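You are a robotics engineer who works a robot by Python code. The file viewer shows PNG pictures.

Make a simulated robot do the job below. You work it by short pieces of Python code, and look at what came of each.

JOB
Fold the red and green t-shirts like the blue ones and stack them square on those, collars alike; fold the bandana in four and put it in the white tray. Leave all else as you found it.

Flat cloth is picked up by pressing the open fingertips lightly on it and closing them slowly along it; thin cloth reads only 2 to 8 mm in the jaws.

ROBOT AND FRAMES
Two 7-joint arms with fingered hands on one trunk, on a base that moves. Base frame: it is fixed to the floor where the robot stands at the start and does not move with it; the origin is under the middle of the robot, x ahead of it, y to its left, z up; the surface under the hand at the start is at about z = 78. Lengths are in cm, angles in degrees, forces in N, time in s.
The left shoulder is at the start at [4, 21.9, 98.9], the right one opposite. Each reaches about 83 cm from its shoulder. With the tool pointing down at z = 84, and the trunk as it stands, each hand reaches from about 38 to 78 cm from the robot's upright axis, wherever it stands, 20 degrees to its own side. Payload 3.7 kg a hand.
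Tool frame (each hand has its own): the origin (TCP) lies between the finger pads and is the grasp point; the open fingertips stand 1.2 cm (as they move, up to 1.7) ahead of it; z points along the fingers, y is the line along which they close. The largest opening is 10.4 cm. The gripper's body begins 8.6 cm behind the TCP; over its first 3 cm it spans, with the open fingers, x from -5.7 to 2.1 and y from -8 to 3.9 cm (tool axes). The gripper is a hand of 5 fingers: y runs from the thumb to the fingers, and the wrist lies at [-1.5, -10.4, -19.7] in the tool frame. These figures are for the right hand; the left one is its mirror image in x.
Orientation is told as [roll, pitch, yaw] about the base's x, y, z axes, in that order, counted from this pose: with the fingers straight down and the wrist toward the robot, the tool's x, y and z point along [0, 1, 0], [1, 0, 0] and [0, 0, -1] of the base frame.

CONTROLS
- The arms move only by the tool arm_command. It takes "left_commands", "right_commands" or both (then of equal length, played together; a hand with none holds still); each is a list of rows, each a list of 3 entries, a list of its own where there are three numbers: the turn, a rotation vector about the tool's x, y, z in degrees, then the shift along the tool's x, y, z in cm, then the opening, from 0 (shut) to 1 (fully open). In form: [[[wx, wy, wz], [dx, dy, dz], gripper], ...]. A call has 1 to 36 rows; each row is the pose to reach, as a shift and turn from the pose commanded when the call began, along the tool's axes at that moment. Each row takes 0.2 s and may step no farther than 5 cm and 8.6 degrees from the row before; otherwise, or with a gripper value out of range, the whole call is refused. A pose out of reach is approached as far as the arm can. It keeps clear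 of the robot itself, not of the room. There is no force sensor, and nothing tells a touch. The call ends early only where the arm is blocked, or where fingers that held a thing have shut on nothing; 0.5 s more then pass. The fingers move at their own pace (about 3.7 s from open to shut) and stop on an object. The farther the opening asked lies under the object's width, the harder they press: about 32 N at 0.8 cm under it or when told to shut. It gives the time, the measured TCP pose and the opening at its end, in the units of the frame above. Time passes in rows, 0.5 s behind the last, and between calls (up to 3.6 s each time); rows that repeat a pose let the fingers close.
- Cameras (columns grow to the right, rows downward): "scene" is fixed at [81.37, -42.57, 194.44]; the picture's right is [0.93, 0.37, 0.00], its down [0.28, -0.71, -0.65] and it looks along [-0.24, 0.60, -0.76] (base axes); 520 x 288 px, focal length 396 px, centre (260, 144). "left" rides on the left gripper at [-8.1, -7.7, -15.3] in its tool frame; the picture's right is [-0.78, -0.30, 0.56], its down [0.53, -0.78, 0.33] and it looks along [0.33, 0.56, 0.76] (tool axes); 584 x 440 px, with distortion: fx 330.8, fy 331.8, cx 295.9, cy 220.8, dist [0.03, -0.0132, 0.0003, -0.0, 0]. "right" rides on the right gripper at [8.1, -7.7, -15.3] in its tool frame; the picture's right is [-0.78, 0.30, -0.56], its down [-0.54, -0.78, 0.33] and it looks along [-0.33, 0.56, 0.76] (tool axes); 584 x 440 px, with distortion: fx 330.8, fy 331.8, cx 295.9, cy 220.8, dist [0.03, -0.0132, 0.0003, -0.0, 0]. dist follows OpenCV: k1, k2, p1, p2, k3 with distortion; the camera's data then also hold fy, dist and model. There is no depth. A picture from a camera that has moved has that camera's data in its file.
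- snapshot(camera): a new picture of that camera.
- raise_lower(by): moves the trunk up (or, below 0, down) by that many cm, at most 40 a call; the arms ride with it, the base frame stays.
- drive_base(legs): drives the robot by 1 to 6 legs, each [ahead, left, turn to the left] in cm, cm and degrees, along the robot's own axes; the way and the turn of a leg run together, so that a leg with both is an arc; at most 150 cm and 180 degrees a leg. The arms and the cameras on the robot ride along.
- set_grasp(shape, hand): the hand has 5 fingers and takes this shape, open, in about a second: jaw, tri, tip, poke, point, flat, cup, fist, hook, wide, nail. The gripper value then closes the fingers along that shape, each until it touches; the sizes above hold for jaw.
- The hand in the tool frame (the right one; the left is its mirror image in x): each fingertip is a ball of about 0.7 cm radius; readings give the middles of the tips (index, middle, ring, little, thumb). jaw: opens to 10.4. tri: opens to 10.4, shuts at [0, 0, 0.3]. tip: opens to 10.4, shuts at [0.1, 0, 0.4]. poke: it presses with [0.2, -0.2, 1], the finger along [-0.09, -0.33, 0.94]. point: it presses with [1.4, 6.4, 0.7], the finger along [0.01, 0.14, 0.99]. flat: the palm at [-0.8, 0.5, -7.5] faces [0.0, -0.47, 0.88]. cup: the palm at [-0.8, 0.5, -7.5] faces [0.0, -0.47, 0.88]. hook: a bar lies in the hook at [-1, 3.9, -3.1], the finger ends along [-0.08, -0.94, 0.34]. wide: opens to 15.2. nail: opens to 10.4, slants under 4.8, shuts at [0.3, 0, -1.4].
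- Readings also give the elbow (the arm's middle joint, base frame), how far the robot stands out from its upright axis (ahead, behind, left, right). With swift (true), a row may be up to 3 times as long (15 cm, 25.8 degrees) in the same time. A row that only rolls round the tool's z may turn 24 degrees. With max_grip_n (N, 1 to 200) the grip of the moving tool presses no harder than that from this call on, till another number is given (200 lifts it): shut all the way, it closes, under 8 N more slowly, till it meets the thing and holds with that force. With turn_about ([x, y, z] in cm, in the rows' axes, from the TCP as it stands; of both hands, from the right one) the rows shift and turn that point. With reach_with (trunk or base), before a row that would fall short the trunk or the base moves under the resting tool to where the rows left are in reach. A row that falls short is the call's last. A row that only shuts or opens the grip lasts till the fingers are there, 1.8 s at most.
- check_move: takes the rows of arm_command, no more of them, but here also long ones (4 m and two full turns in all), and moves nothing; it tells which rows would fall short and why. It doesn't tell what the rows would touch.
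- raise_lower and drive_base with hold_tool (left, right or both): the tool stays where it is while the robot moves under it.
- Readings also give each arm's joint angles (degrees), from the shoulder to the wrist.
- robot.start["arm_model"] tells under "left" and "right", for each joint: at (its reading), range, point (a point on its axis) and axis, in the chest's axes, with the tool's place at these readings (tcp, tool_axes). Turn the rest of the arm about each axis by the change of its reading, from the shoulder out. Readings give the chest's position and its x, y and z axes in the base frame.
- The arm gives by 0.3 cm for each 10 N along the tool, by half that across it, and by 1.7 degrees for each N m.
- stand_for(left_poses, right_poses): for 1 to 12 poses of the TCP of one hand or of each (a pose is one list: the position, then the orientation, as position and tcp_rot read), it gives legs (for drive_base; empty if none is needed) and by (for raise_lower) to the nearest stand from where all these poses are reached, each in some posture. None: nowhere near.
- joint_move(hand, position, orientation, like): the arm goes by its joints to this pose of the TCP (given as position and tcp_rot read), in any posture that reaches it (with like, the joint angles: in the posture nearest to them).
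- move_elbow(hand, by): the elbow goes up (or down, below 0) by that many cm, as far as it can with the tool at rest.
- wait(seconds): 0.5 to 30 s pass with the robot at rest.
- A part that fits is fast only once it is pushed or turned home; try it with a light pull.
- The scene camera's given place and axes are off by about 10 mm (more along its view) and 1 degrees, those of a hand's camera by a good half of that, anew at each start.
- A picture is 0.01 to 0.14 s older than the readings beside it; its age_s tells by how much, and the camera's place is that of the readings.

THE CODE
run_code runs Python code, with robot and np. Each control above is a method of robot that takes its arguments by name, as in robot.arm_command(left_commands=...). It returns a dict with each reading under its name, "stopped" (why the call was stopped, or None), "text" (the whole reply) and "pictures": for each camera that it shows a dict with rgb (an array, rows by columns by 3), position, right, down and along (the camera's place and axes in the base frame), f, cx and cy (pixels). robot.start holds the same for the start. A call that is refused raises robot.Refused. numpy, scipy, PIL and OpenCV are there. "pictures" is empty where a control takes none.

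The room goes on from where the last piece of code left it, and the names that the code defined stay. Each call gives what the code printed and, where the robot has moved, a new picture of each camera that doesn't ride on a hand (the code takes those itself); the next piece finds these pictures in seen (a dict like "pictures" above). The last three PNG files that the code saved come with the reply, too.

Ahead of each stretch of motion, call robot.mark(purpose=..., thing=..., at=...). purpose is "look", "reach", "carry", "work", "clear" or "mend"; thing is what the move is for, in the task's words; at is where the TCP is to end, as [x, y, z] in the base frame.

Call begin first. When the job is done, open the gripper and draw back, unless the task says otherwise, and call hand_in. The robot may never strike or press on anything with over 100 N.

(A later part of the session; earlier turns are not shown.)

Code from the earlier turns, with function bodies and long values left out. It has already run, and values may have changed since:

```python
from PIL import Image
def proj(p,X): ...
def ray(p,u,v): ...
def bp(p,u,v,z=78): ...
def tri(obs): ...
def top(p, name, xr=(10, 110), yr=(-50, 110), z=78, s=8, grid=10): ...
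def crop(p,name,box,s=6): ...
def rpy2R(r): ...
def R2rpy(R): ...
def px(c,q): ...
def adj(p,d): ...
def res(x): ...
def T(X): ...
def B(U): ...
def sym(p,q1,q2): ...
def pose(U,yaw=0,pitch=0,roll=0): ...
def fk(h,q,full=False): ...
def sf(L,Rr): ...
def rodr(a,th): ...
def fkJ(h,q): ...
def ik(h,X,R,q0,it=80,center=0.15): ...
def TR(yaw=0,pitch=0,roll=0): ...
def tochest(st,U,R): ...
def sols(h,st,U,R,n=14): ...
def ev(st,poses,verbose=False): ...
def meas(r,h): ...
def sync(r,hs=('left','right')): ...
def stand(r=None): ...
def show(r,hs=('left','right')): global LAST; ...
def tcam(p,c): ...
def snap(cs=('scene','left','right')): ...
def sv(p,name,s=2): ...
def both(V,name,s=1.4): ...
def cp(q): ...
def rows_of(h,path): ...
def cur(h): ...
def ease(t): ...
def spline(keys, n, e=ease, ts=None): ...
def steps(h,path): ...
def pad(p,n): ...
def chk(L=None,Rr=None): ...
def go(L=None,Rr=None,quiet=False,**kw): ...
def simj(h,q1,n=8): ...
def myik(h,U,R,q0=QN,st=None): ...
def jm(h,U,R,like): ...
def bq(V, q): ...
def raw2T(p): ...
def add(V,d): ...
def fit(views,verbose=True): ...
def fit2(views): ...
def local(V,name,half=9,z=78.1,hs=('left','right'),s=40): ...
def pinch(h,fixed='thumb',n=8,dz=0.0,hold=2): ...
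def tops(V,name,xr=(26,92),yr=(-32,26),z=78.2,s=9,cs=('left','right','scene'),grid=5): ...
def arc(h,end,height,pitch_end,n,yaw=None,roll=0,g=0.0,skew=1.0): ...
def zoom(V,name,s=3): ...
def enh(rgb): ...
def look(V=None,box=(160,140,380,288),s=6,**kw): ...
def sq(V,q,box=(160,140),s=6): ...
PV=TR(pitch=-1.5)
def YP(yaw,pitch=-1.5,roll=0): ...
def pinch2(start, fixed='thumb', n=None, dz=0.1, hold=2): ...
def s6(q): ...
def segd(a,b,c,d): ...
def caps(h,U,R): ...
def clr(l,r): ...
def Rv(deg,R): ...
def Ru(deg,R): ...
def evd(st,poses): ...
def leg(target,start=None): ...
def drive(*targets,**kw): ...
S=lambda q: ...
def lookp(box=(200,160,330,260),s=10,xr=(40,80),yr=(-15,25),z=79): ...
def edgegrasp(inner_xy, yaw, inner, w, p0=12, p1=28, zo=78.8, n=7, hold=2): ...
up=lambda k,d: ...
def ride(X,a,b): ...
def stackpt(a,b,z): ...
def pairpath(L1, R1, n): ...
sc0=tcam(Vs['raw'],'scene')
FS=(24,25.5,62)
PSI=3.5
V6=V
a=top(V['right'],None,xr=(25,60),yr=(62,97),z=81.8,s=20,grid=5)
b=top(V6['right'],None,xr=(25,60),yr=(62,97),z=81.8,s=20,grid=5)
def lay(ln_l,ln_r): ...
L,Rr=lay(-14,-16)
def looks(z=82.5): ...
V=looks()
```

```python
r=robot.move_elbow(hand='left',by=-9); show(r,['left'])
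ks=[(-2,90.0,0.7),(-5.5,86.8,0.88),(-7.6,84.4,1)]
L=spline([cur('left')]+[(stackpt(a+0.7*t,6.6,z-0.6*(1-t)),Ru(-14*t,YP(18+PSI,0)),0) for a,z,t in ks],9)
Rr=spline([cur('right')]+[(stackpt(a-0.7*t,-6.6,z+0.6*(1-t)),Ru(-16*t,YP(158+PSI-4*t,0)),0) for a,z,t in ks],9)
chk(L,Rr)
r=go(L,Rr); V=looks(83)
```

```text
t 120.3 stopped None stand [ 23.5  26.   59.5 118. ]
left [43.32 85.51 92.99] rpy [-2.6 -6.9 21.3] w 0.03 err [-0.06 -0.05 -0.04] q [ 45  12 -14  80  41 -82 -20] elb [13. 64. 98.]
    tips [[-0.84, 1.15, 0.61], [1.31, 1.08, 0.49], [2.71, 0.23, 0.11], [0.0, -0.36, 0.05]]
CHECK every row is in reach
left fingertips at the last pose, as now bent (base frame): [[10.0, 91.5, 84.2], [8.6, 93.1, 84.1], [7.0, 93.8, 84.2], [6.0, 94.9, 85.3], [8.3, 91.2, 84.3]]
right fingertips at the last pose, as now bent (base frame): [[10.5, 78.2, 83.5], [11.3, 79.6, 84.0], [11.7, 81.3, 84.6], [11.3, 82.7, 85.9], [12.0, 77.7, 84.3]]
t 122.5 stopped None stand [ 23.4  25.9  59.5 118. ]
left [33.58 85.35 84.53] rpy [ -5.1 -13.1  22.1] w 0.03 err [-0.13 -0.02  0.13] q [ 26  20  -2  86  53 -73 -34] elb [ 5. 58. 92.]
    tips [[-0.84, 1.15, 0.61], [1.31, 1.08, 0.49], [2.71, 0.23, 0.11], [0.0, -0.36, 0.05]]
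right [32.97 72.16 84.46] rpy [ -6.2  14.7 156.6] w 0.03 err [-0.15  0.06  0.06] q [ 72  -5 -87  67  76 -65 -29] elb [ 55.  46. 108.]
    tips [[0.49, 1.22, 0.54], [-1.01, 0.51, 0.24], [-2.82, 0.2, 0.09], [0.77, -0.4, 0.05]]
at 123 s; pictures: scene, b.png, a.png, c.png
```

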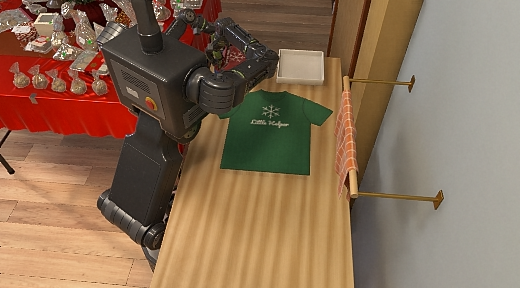

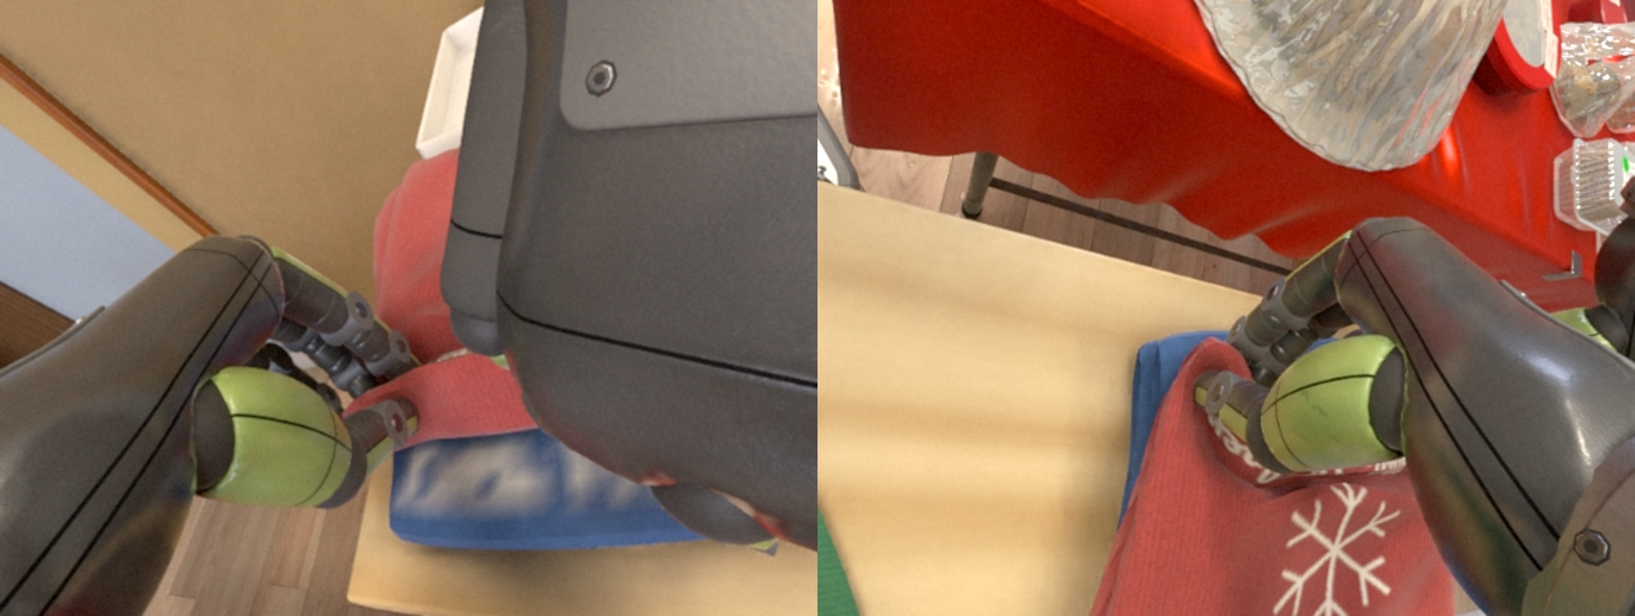

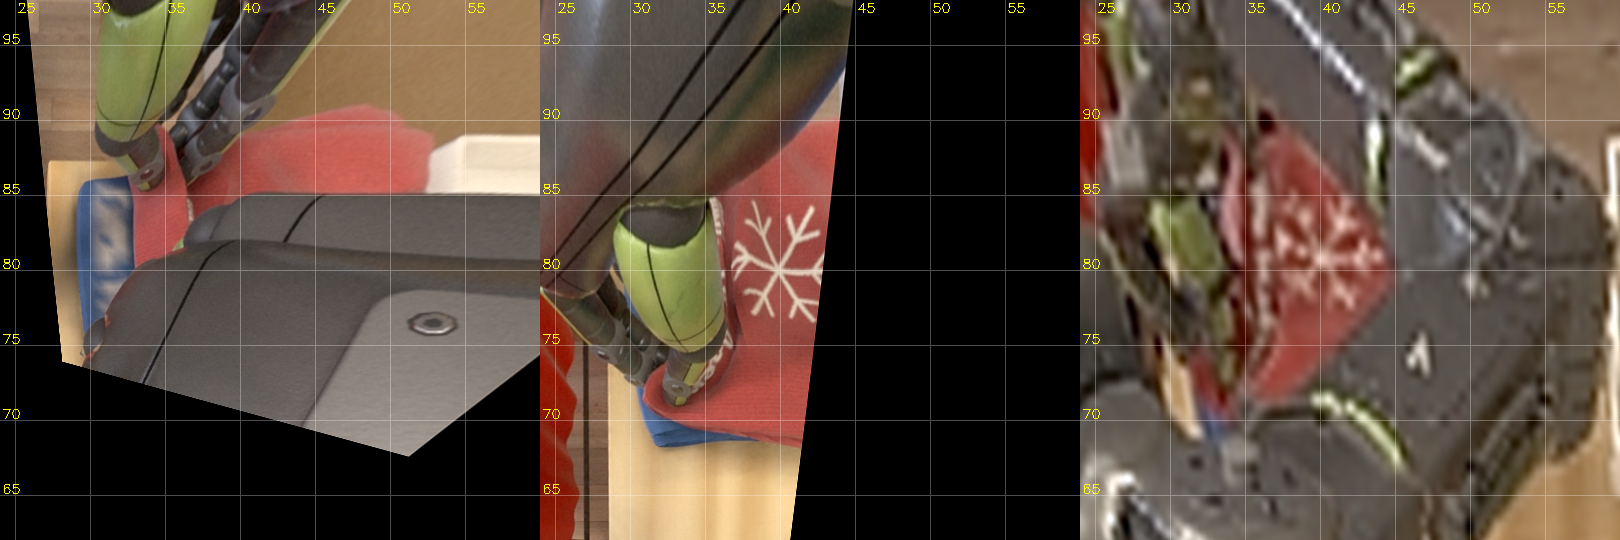

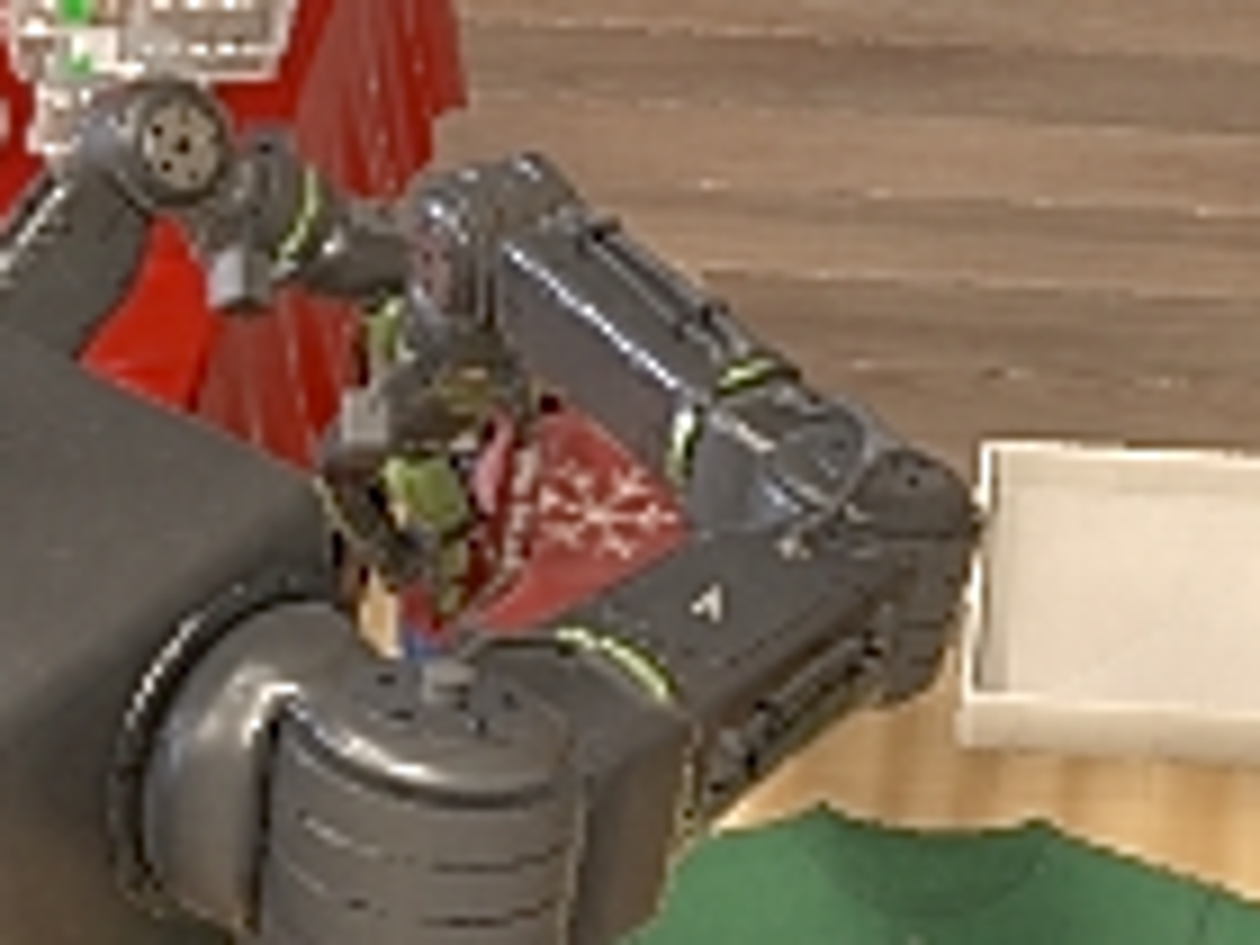

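```python
robot.mark(purpose='clear',thing='folded red t-shirt',at=list(B([30,85,92])))
def off(k,d,g=None,R=None): return (k[0]+np.array(d,float),k[1] if R is None else R,k[2] if g is None else g)
l0,r0=cur('left'),cur('right')
L=spline([l0,off(l0,[-1.1,0,0])],2); Rr=spline([r0,off(r0,[-0.9,0,0])],2)
L+=spline([L[-1],off(l0,[-2.2,0,0.4],0.26)],5,e=lambda t:t); Rr+=spline([Rr[-1],off(r0,[-2.0,0,0.4],0.26)],5,e=lambda t:t)
L+=spline([L[-1],off(l0,[-5.2,-0.2,0.6],0.26),off(l0,[-5.5,-0.5,4],0.26),off(l0,[0,-3,10],0.26,YP(20,0))],10)
Rr+=spline([Rr[-1],off(r0,[-4.8,-0.2,0.6],0.26),off(r0,[-5.0,-0.8,4],0.26),off(r0,[2,-7,11],0.26,YP(150,0))],10)
print(min(clr(a,b) for a,b in zip(L,Rr))); chk(L,Rr)
r=go(L,Rr); V=looks(83.5)
```

```text
1.7556657607881698
CHECK every row is in reach
left fingertips at the last pose, as now bent (base frame): [[10.8, 88.6, 93.9], [9.4, 90.2, 94.0], [7.8, 90.9, 94.4], [7.2, 92.1, 95.7], [9.1, 88.3, 94.4]]
right fingertips at the last pose, as now bent (base frame): [[14.1, 72.2, 94.9], [15.3, 73.5, 95.1], [16.0, 75.1, 95.3], [16.1, 76.5, 96.6], [15.7, 71.5, 95.3]]
t 126.9 stopped None stand [ 23.4  25.9  59.5 118.1]
left [33.76 82.37 94.44] rpy [ 0.1 -0.2 20.1] w 2.5 err [0.05 0.   0.04] q [ 39  23 -12  98  46 -95 -16] elb [ 6. 64. 97.]
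    tips [[-0.65, 2.04, 0.42], [1.19, 2.1, 0.35], [2.87, 2.05, 0.11], [-0.08, -2.1, 0.3]]
right [35.13 65.12 95.38] rpy [  0.1   0.2 149.7] w 2.62 err [ 0.02  0.01 -0.02] q [ 75  16 -77  98  84 -64 -12] elb [ 65.  40. 110.]
    tips [[0.65, 1.95, 0.4], [-1.18, 2.0, 0.45], [-2.75, 2.1, -0.06], [-0.1, -2.07, 0.27]]
at 127 s; pictures: scene, b.png, a.png, c.png
```

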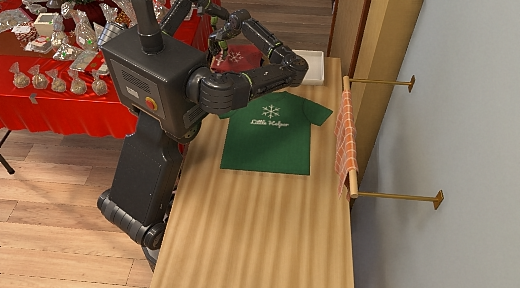

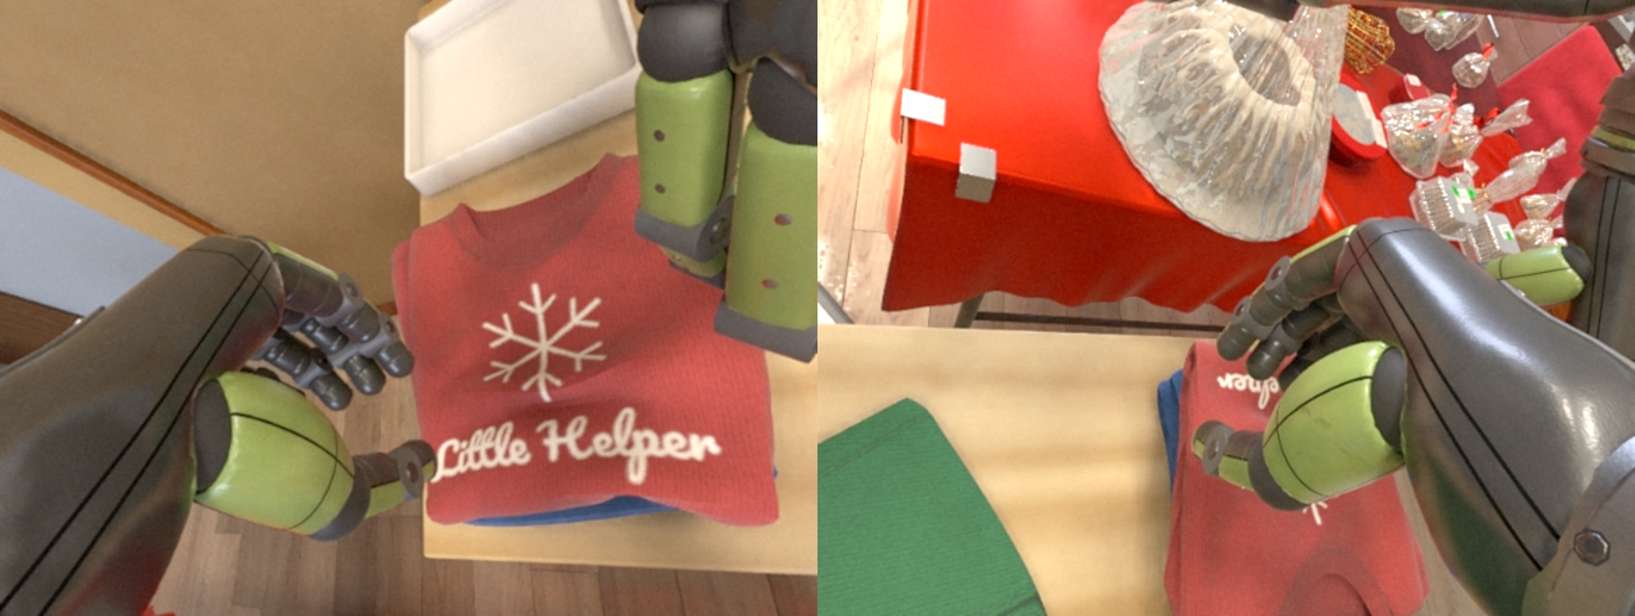

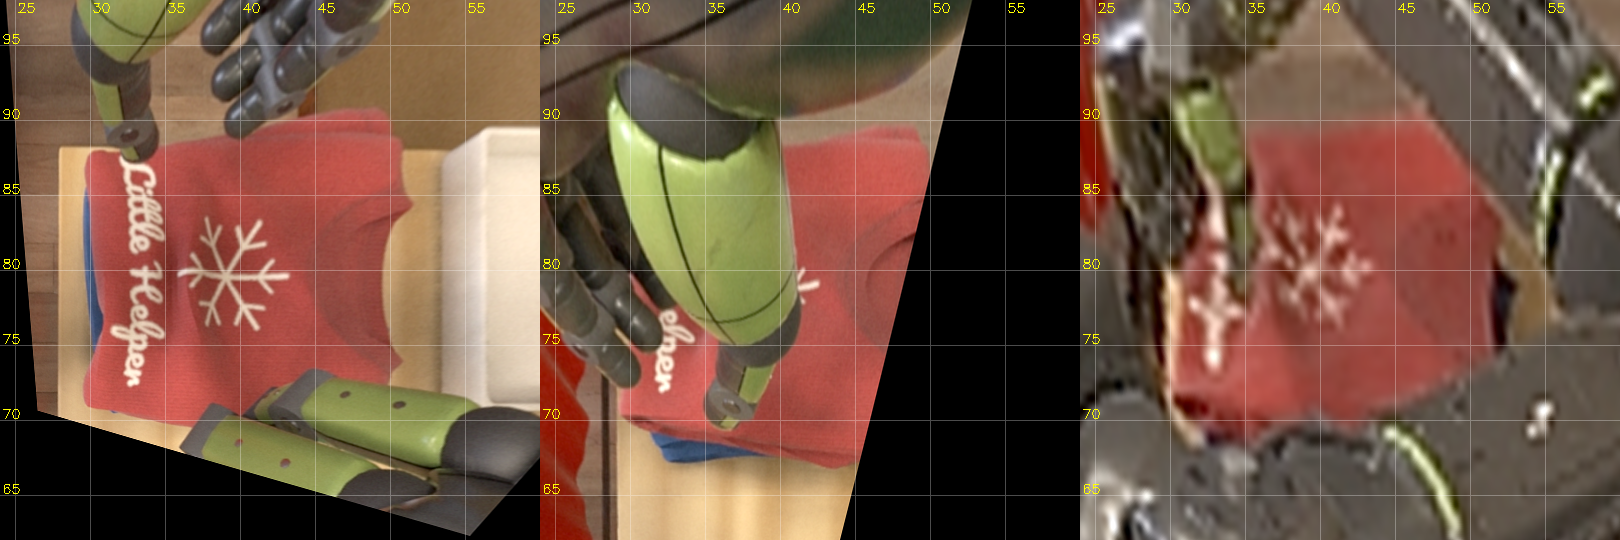

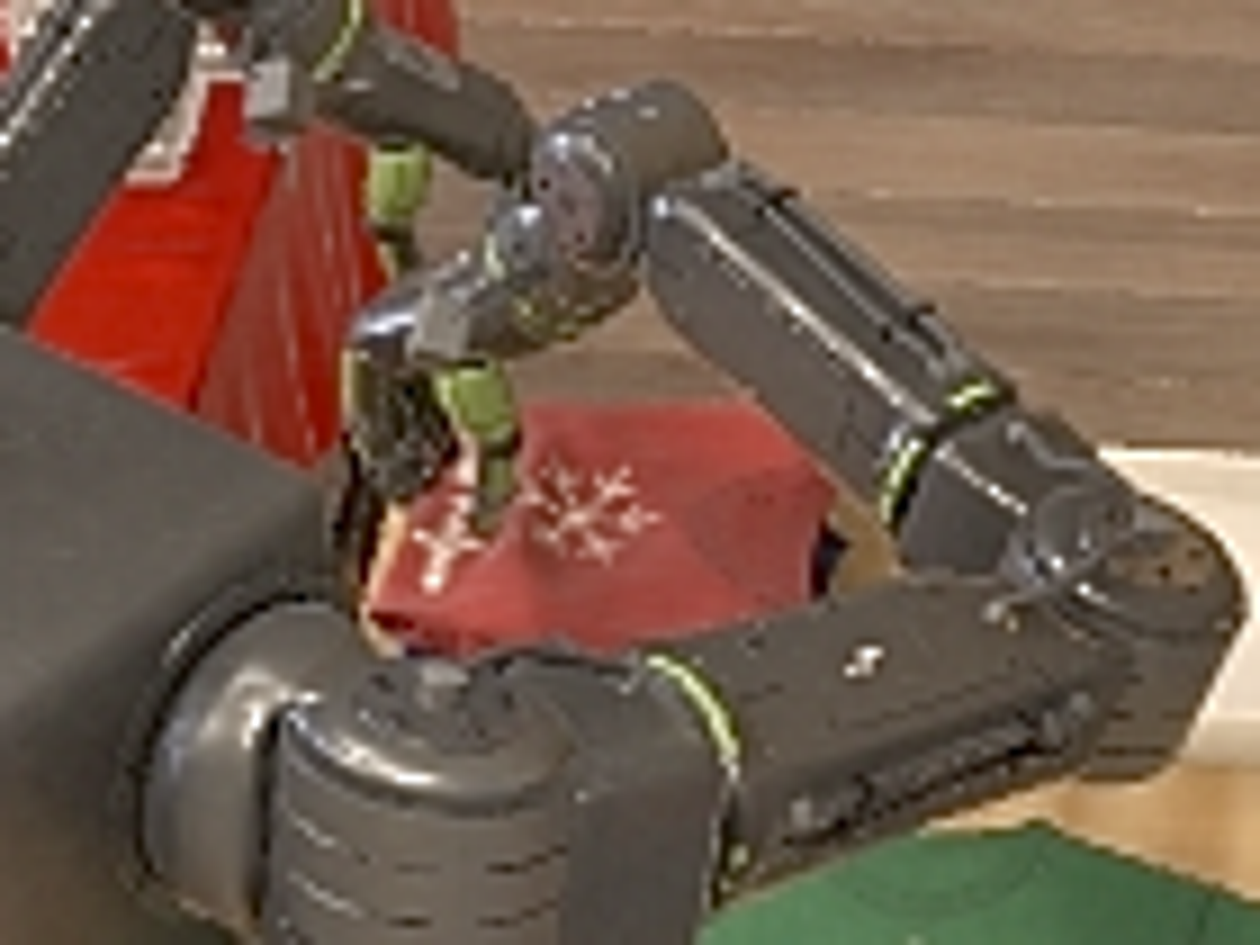

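```python
S=lambda q:sq(V,q,(170,0),9)
def told2scene(ob,d=np.array([-0.9,-0.7,0])):
    return [(dict(p,position=p['position']+d),u,v) if p['f']>390 else (p,u,v) for p,u,v in ob]
for n,ob in {'flake':[bq(V,(545,345)),S((578,512))],'r end':[bq(V,(718,450)),bq(V,(1219,383))],'near fold corner':[bq(V,(778,515)),bq(V,(1197,341))],'far shoulder':[bq(V,(395,248)),bq(V,(1424,580))],'flake tip':[bq(V,(535,284)),bq(V,(1319,523))]}.items():
    X,e=tri(told2scene(ob)); print(n,np.round(X,1),e)
V8=V
```

```text
flake [38.7 79.2 84.1] [array([2.2, 2.3]), array([ 0.4, -0.3])]
r end [32.5 72.3 83.2] [array([2.3, 2.6]), array([1. , 1.6])]
near fold corner [29.6 70.8 83.4] [array([5.1, 5.7]), array([1.6, 3. ])]
far shoulder [48.6 89.6 83.9] [array([4.7, 4.2]), array([6.3, 3.8])]
flake tip [42.8 79.3 83.6] [array([2.7, 2.9]), array([2.7, 2.5])]
at 127 s; pictures: none, as the robot has not moved
```

```python
PS=[('left',[49.1,61.5,79.3],YP(0)),('left',[35,29.5,115],YP(0,20)),('left',[50,29.5,99],YP(0,15)),('left',[67,29.5,80.5],YP(0,15)),('left',[37,22,79.3],YP(-15)),('left',[57,21,81],YP(0,45)),
('right',[49.1,24,79.3],YP(0)),('right',[35,-8,115],YP(0,20)),('right',[50,-8,99],YP(0,15)),('right',[67,-8,80.5],YP(0,15)),('right',[44.5,-8,79.3],YP(0)),('right',[54,-8,81],YP(0,50))]
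for st in [(6,16,0,118),(8,16,-6,118),(8,14,0,118),(9,16,-3,118),(8,12,-3,118)]:
    o=evd(st,PS); print(st,[a[0] for a in o],o[0][1],o[1][1],o[4][1],o[7][1])
```

```text
(6, 16, 0, 118) [44, 14, 27, 42, 10, 25, 22, 8, 26, 46, 16, 23] (13, 68, 112) (29, 59, 130) (14, 51, 89) (22, -34, 124)
(8, 16, -6, 118) [38, 7, 18, 42, 5, 26, 17, 11, 27, 46, 16, 22] (18, 68, 119) (33, 59, 130) (15, 51, 89) (21, -34, 126)
(8, 14, 0, 118) [44, 10, 22, 43, 6, 26, 18, 9, 21, 45, 12, 24] (14, 67, 115) (29, 59, 130) (14, 51, 90) (25, -35, 126)
(9, 16, -3, 118) [38, 8, 18, 41, 5, 26, 19, 9, 22, 45, 13, 23] (17, 69, 118) (32, 59, 131) (14, 51, 89) (23, -35, 125)
(8, 12, -3, 118) [46, 8, 19, 43, 4, 26, 13, 11, 24, 45, 14, 23] (16, 65, 118) (29, 58, 128) (15, 52, 92) (25, -36, 127)
at 127 s; pictures: none, as the robot has not moved
```

```python
robot.mark(purpose='reach',thing='green t-shirt, shoulder and hem',at=list(B([49.1,61.5,82])))
r=drive((5.5,16,0))
g0=0.34
L=spline([cur('left'),([52,55,88],YP(-10),g0),([49.0,60.8,82],YP(0),g0)],14)
Rr=spline([cur('right'),([48.5,24,88],YP(30),g0),([49.0,24.0,82],YP(0),g0)],14)
print([round(float(clr(a,b))) for a,b in zip(L,Rr)])
for hp in (0,10,20):
    chk(L+[([42,55,100],YP(0,hp/2),0),([35,30,115],YP(0,hp),0),([50,29.5,99],YP(0,12),0),([67,29.5,80.5],YP(0,15),0)],Rr+[([42,17,100],YP(0,hp/2),0),([35,-8,115],YP(0,hp),0),([50,-8,99],YP(0,12),0),([67,-8,80.5],YP(0,15),0)])
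V=looks(84)
```

```text
[[-21.1   0.5 -59.5]]
t 130.3 stopped None stand [  6.   16.2  -0.1 118.1]
left [59.88 35.89 94.48] rpy [  0.1  -0.3 -39.6] w 2.5 err [ 26.17 -46.48   0.08] q [ 39  23 -12  98  46 -95 -16] elb [30. 50. 97.]
    tips [[-0.65, 2.04, 0.42], [1.19, 2.1, 0.35], [2.87, 2.05, 0.11], [-0.08, -2.1, 0.3]]
right [45.71 25.97 95.41] rpy [ 0.   0.2 90.2] w 2.62 err [ 10.59 -39.14   0.01] q [ 75  16 -77  98  84 -64 -12] elb [ 40. -13. 110.]
    tips [[0.65, 1.95, 0.4], [-1.18, 2.0, 0.45], [-2.75, 2.1, -0.06], [-0.1, -2.07, 0.27]]
[5, 6, 8, 10, 13, 15, 16, 16, 15, 15, 14, 14, 14, 14]
CHECK left hand would fall short: row 16, 17 (row 16: joint 4 at its end (1 is at the shoulder); short by 19.9 cm and 0.0 degrees; another posture of the arm reaches the last pose; with reach_with the robot looks for a place from which the rows are in reach)
right hand would fall short: row 16, 17 (row 16: joint 4 at its end (1 is at the shoulder); short by 16.3 cm and 0.0 degrees; another posture of the arm reaches the last pose; with reach_with the robot looks for a place from which the rows are in reach)
left fingertips at the last pose, as now bent (base frame): [[58.0, 47.1, 79.6], [57.6, 48.7, 79.6], [57.2, 50.4, 79.9], [57.3, 52.0, 81.1], [54.1, 46.5, 80.8]]
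right fingertips at the last pose, as now bent (base frame): [[68.1, 12.2, 79.5], [68.6, 10.5, 79.5], [69.2, 9.1, 79.9], [70.2, 7.7, 81.0], [64.5, 10.4, 80.7]]
CHECK every row is in reach
left fingertips at the last pose, as now bent (base frame): [[58.0, 47.1, 79.6], [57.6, 48.7, 79.6], [57.2, 50.4, 79.9], [57.3, 52.0, 81.1], [54.1, 46.5, 80.8]]
right fingertips at the last pose, as now bent (base frame): [[68.1, 12.2, 79.5], [68.6, 10.5, 79.5], [69.2, 9.1, 79.9], [70.2, 7.7, 81.0], [64.5, 10.4, 80.7]]
CHECK every row is in reach
left fingertips at the last pose, as now bent (base frame): [[58.0, 47.1, 79.6], [57.6, 48.7, 79.6], [57.2, 50.4, 79.9], [57.3, 52.0, 81.1], [54.1, 46.5, 80.8]]
right fingertips at the last pose, as now bent (base frame): [[68.1, 12.2, 79.5], [68.6, 10.5, 79.5], [69.2, 9.1, 79.9], [70.2, 7.7, 81.0], [64.5, 10.4, 80.7]]
at 130 s; pictures: scene, b.png, a.png, c.png
```

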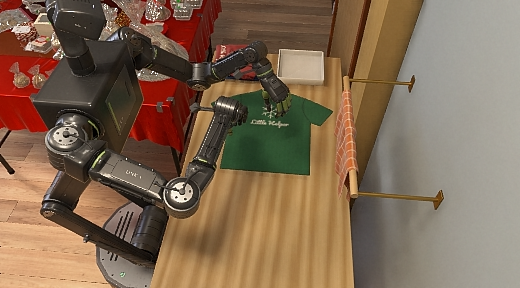

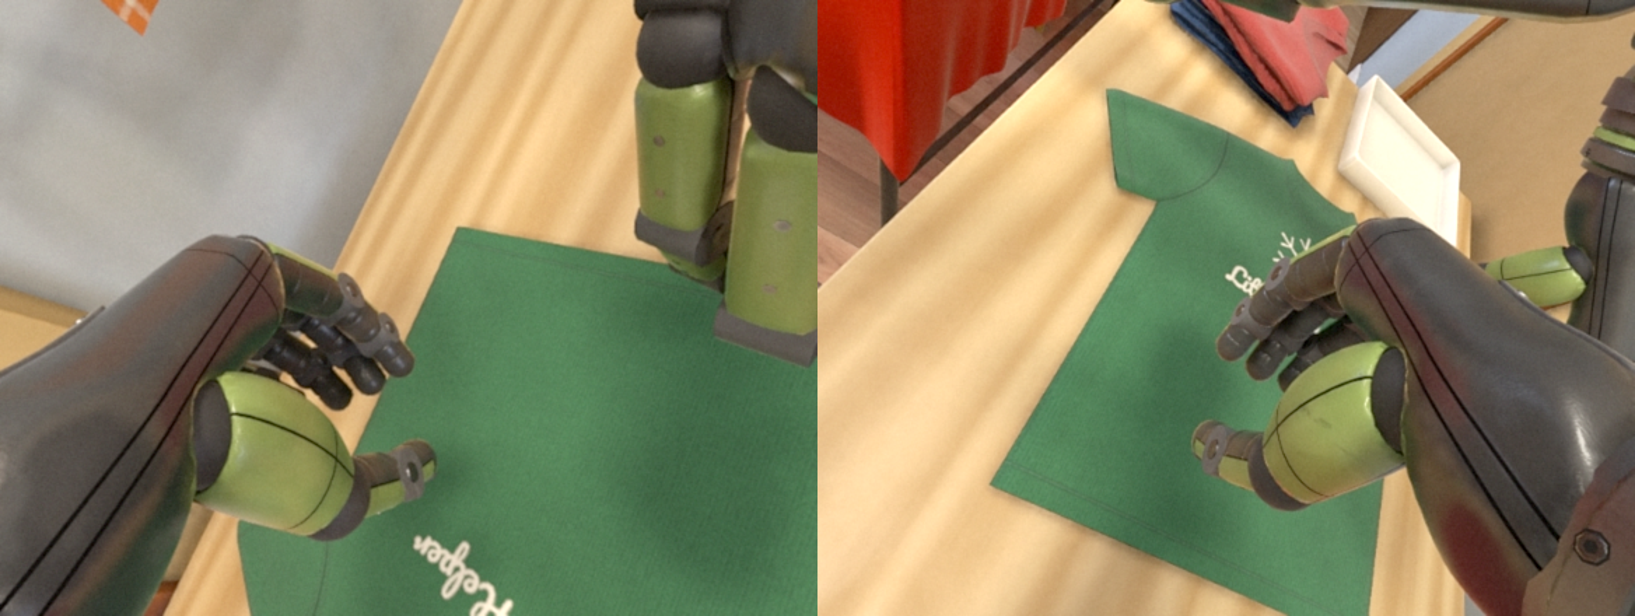

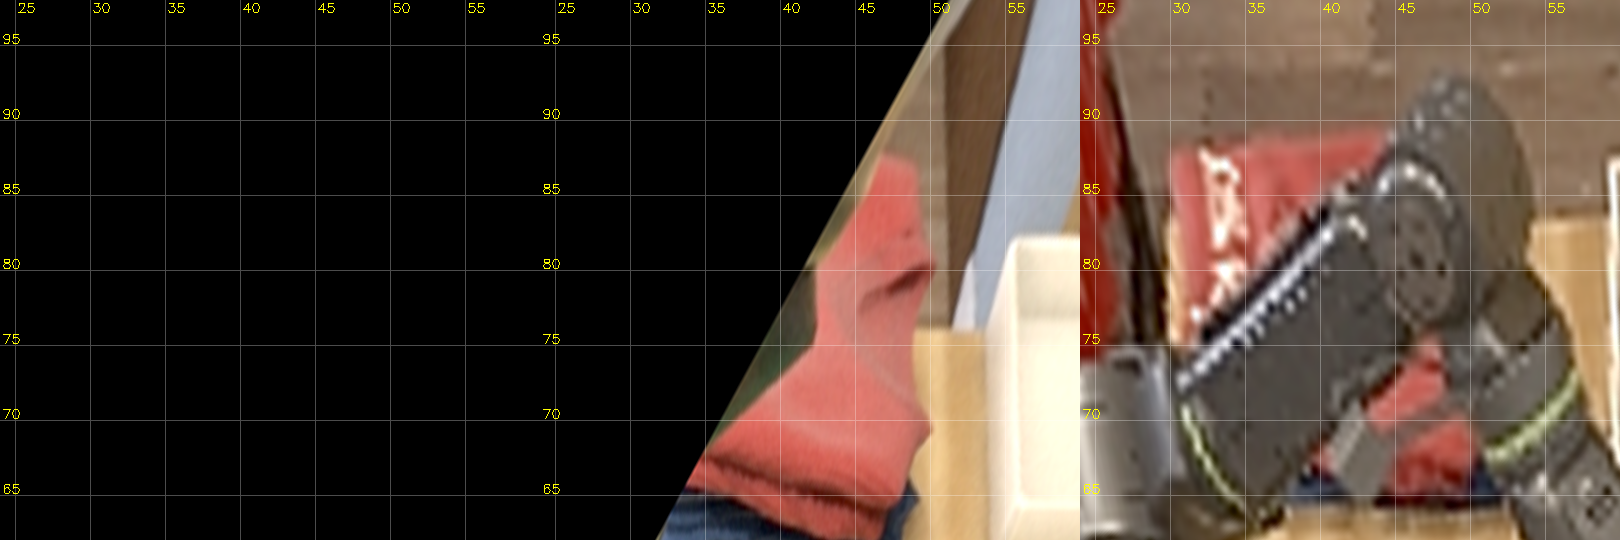

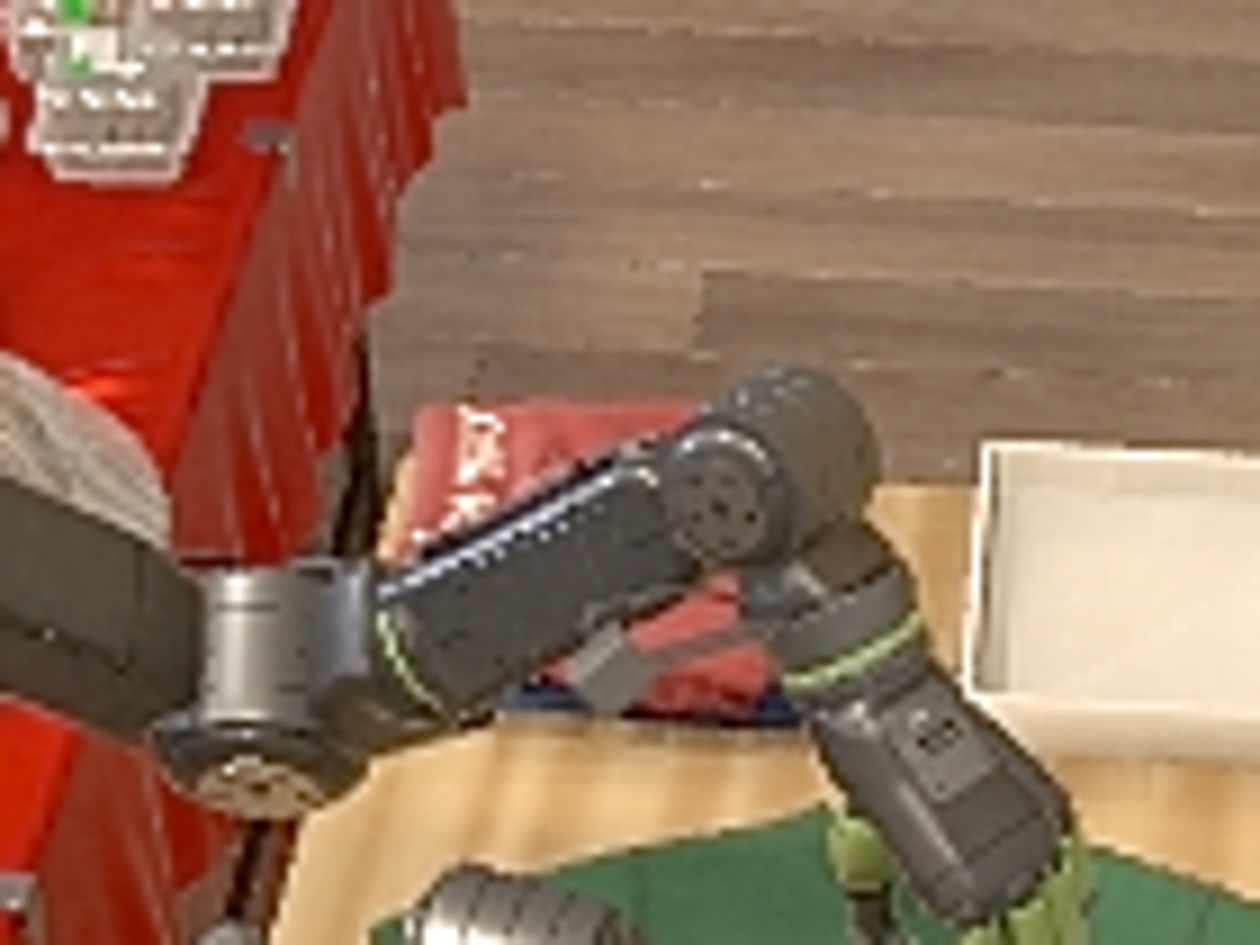

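```python
r=go(L,Rr); V=snap(); local(V,'a.png'); both(V,'b.png')
```

```text
t 134.2 stopped None stand [  5.9  16.3  -0.1 118. ]
left [49.07 60.79 82.1 ] rpy [ 0.2 -1.3  0. ] w 3.36 err [ 0.07 -0.01  0.1 ] q [ -1  32  23 105  40 -76 -11] elb [11. 56. 92.]
    tips [[-0.61, 2.38, 0.4], [1.07, 2.51, 0.43], [2.87, 2.49, 0.14], [0.03, -2.48, 0.29]]
right [49.01 23.99 82.  ] rpy [-0.  -1.7  0. ] w 3.49 err [ 0.01 -0.01  0.  ] q [ 55   5 -85  98  16 -94  86] elb [ 36.  -7. 100.]
    tips [[0.56, 2.49, 0.44], [-1.09, 2.36, 0.36], [-2.61, 2.45, -0.03], [-0.02, -2.53, 0.24]]
at 134 s; pictures: scene, a.png, b.png
```

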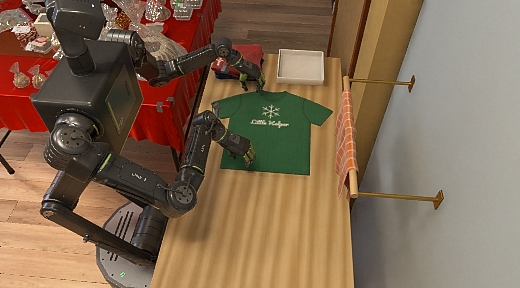

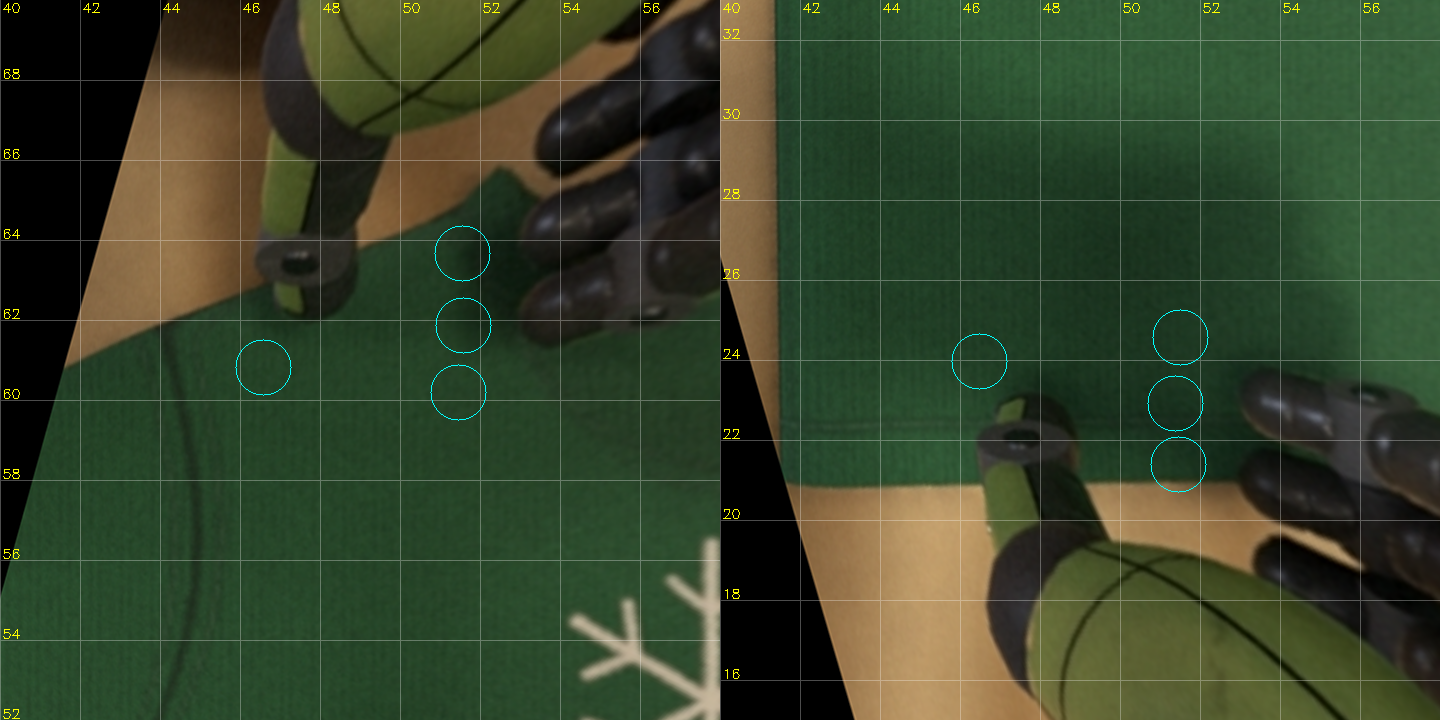

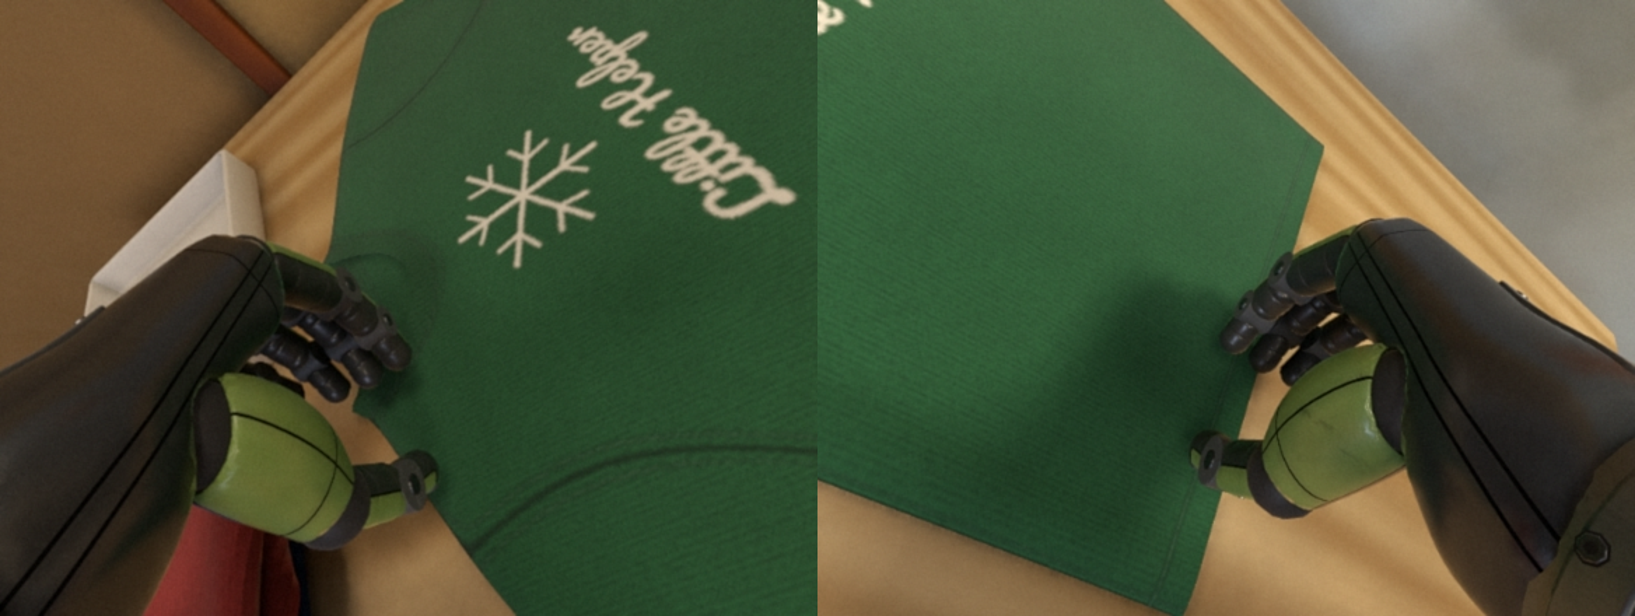

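```python
robot.mark(purpose='work',thing='green t-shirt, pinch the fold line',at=list(B([48.1,61.3,79.1])))
L=spline([cur('left'),([48.6,61.3,79.0],PV,0.38)],4); Rr=spline([cur('right'),([48.7,23.3,79.0],PV,0.38)],4)
L+=pinch2(L[-1],None,dz=0.05); Rr+=pinch2(Rr[-1],None,dz=0.05)
r=go(L,Rr); V=snap(); Ve={c:dict(V[c],rgb=enh(V[c]['rgb'])) for c in V}; zoom(Ve,'a.png'); both(Ve,'b.png')
```

```text
t 139.8 stopped None stand [  5.8  16.3  -0.1 118. ]
left [48.07 61.34 79.14] rpy [ 0.1 -1.8 -0.1] w 0.0 err [0.02 0.04 0.09] q [ -4  30  24 102  40 -71 -14] elb [10. 55. 91.]
    tips [[-0.68, 0.51, 0.6], [1.12, 0.03, 0.38], [2.81, -0.05, 0.04], [0.07, 0.42, 0.21]]
right [48.24 23.39 79.29] rpy [ 0.2 -1.7 -0.1] w 0.35 err [0.09 0.09 0.24] q [ 52   7 -87  97  13 -91  87] elb [35. -8. 99.]
    tips [[0.51, 1.36, 0.4], [-1.19, 0.87, 0.31], [-2.67, 0.4, -0.04], [0.07, 0.06, -0.05]]
at 140 s; pictures: scene, a.png, b.png
```

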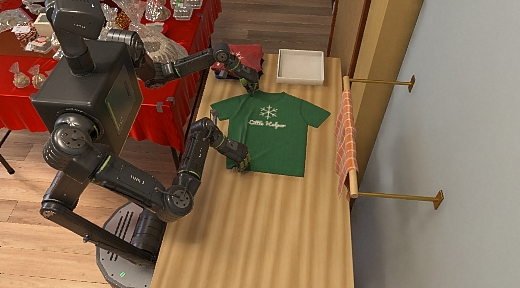

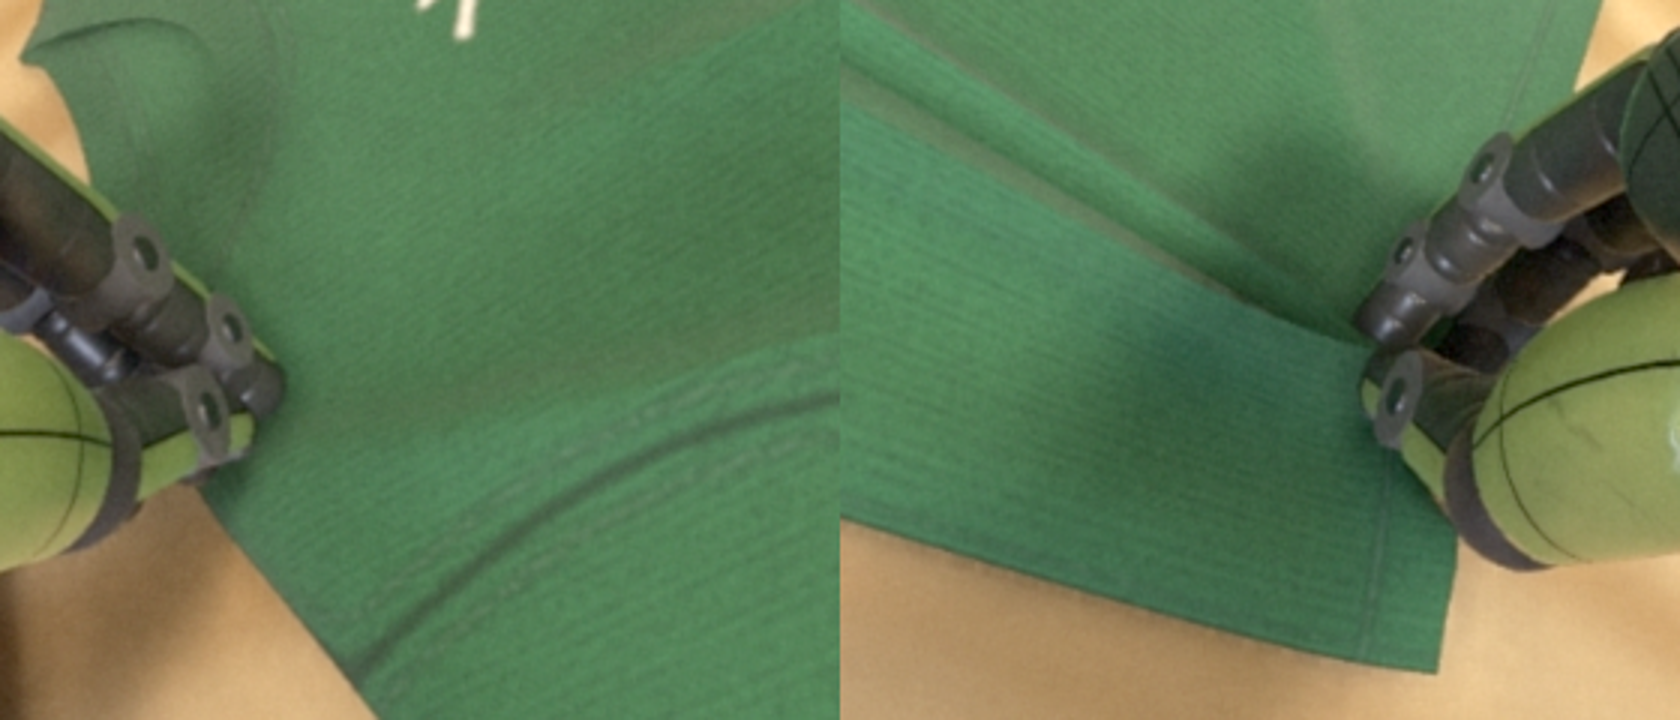

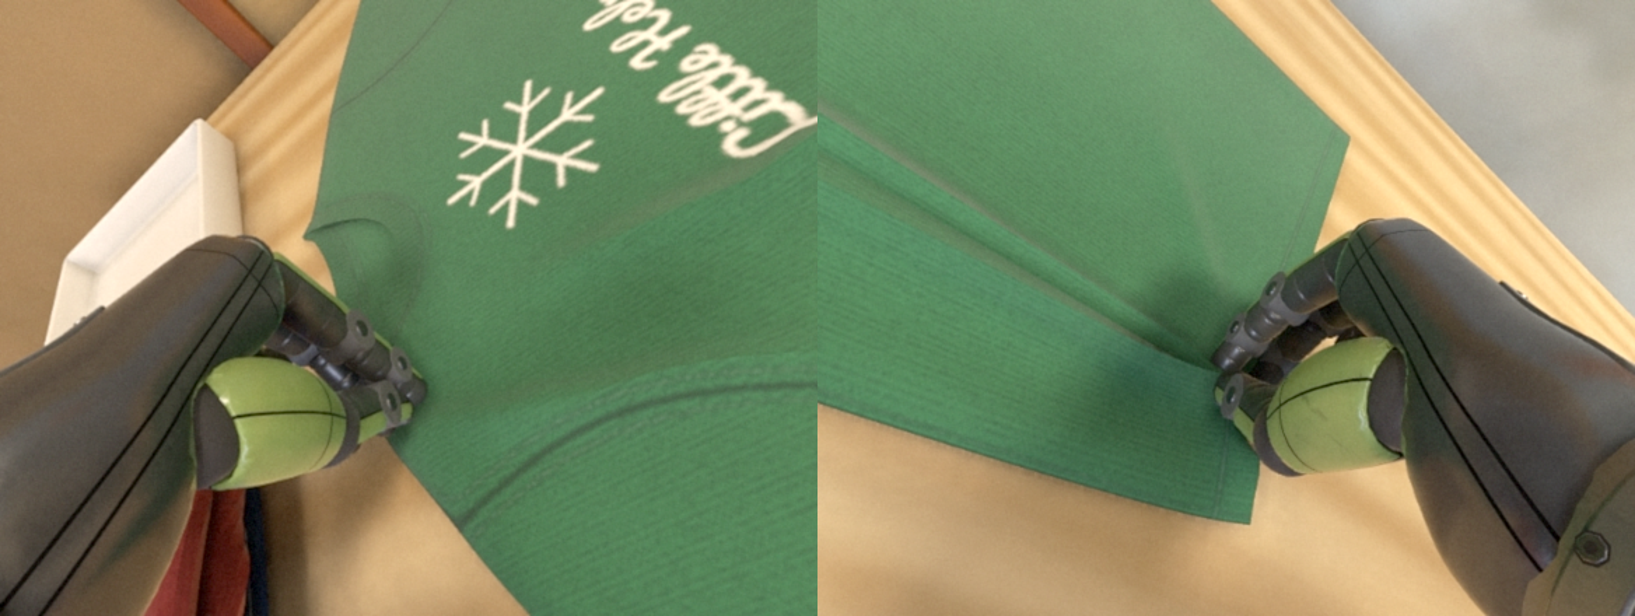

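```python
print('flake',np.round(bp(*bq(V,(521,150)),78.1),1),np.round(bp(*bq(V,(447,204)),78.1),1),'far collar tip',np.round(bp(*bq(V,(302,237)),78.1),1),'seam',np.round(bp(*bq(V,(462,527)),78.1),1))
uf=bp(*bq(V,(302,237)),78.1)[0]-5.4-9.2; print(uf)
robot.mark(purpose='mend',thing='green t-shirt, pinch the shoulder anew',at=list(B([uf-0.5,61,79])))
P3=YP(0,-3.5)
L=spline([cur('left'),([47.8,61.3,80.4],P3,0.06),([uf,61.0,80.6],P3,0.4)],8,e=lambda t:t,ts=[0,0.2,1])
L+=spline([L[-1],([uf,61.0,78.75],P3,0.4)],4)
r=go(L,None); V=snap(); local(V,'a.png',hs=('left',))
```

```text
flake [56.5 52.  78.1] [56.6 56.1 78.1] far collar tip [62.  65.  78.1] seam [43.5 60.8 78.1]
47.429706757661606
t 143.9 stopped None stand [  5.7  16.2  -0.1 118. ]
left [47.42 61.1  79.16] rpy [ 0.3 -3.5 -0.1] w 4.13 err [-0.01  0.1   0.41] q [ -6  29  26 104  40 -69 -15] elb [ 9. 54. 91.]
    tips [[-0.56, 2.85, 0.38], [1.06, 2.82, 0.37], [2.81, 2.8, -0.03], [0.09, -2.83, 0.14]]
at 144 s; pictures: scene, a.png
```

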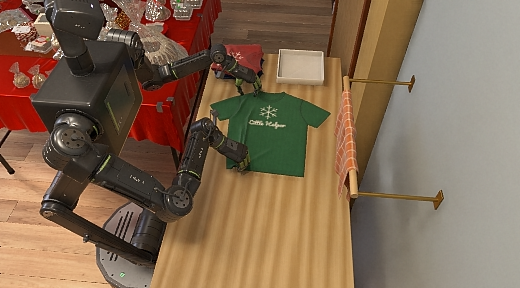

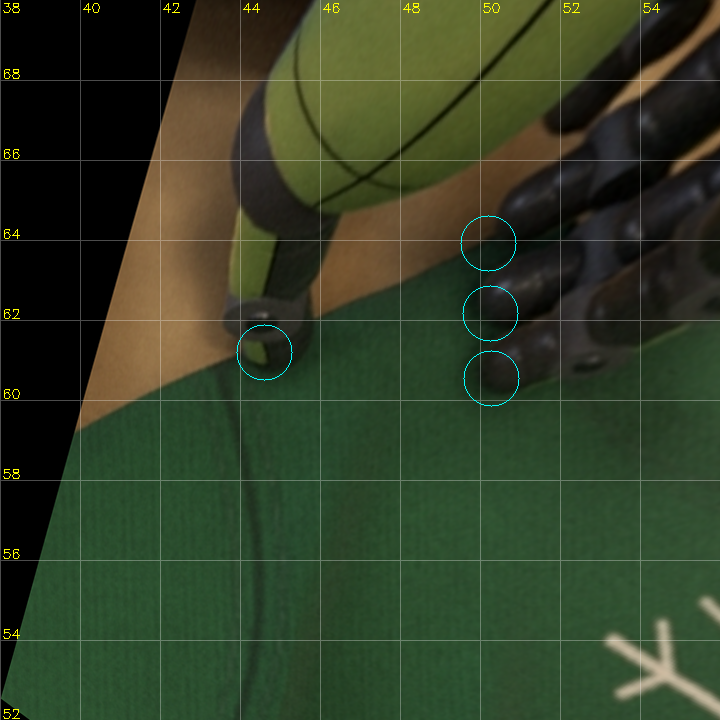

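```python
L=[([47.6,60.7,80.1],P3,0.4),([47.6,59.8,80.0],P3,0.4),([47.6,59.7,79.2],P3,0.4),([47.6,59.7,78.8],P3,0.4)]
L=[(np.array(a),b,c) for a,b,c in L]
L+=pinch2(L[-1],None,dz=0.05)
r=go(L,None); V=snap(); Ve={c:dict(V[c],rgb=enh(V[c]['rgb'])) for c in V}; zoom(Ve,'a.png'); both(Ve,'b.png')
```

```text
t 147.9 stopped None stand [  5.8  16.2  -0.1 118. ]
left [47.13 59.7  79.06] rpy [ 0.2 -3.7  0. ] w 0.38 err [0.08 0.   0.21] q [ -7  28  25 107  39 -69 -14] elb [ 8. 53. 90.]
    tips [[-0.51, 1.0, 0.42], [1.17, 0.9, 0.25], [2.71, 0.47, 0.14], [-0.14, -0.45, 0.03]]
at 148 s; pictures: scene, a.png, b.png
```

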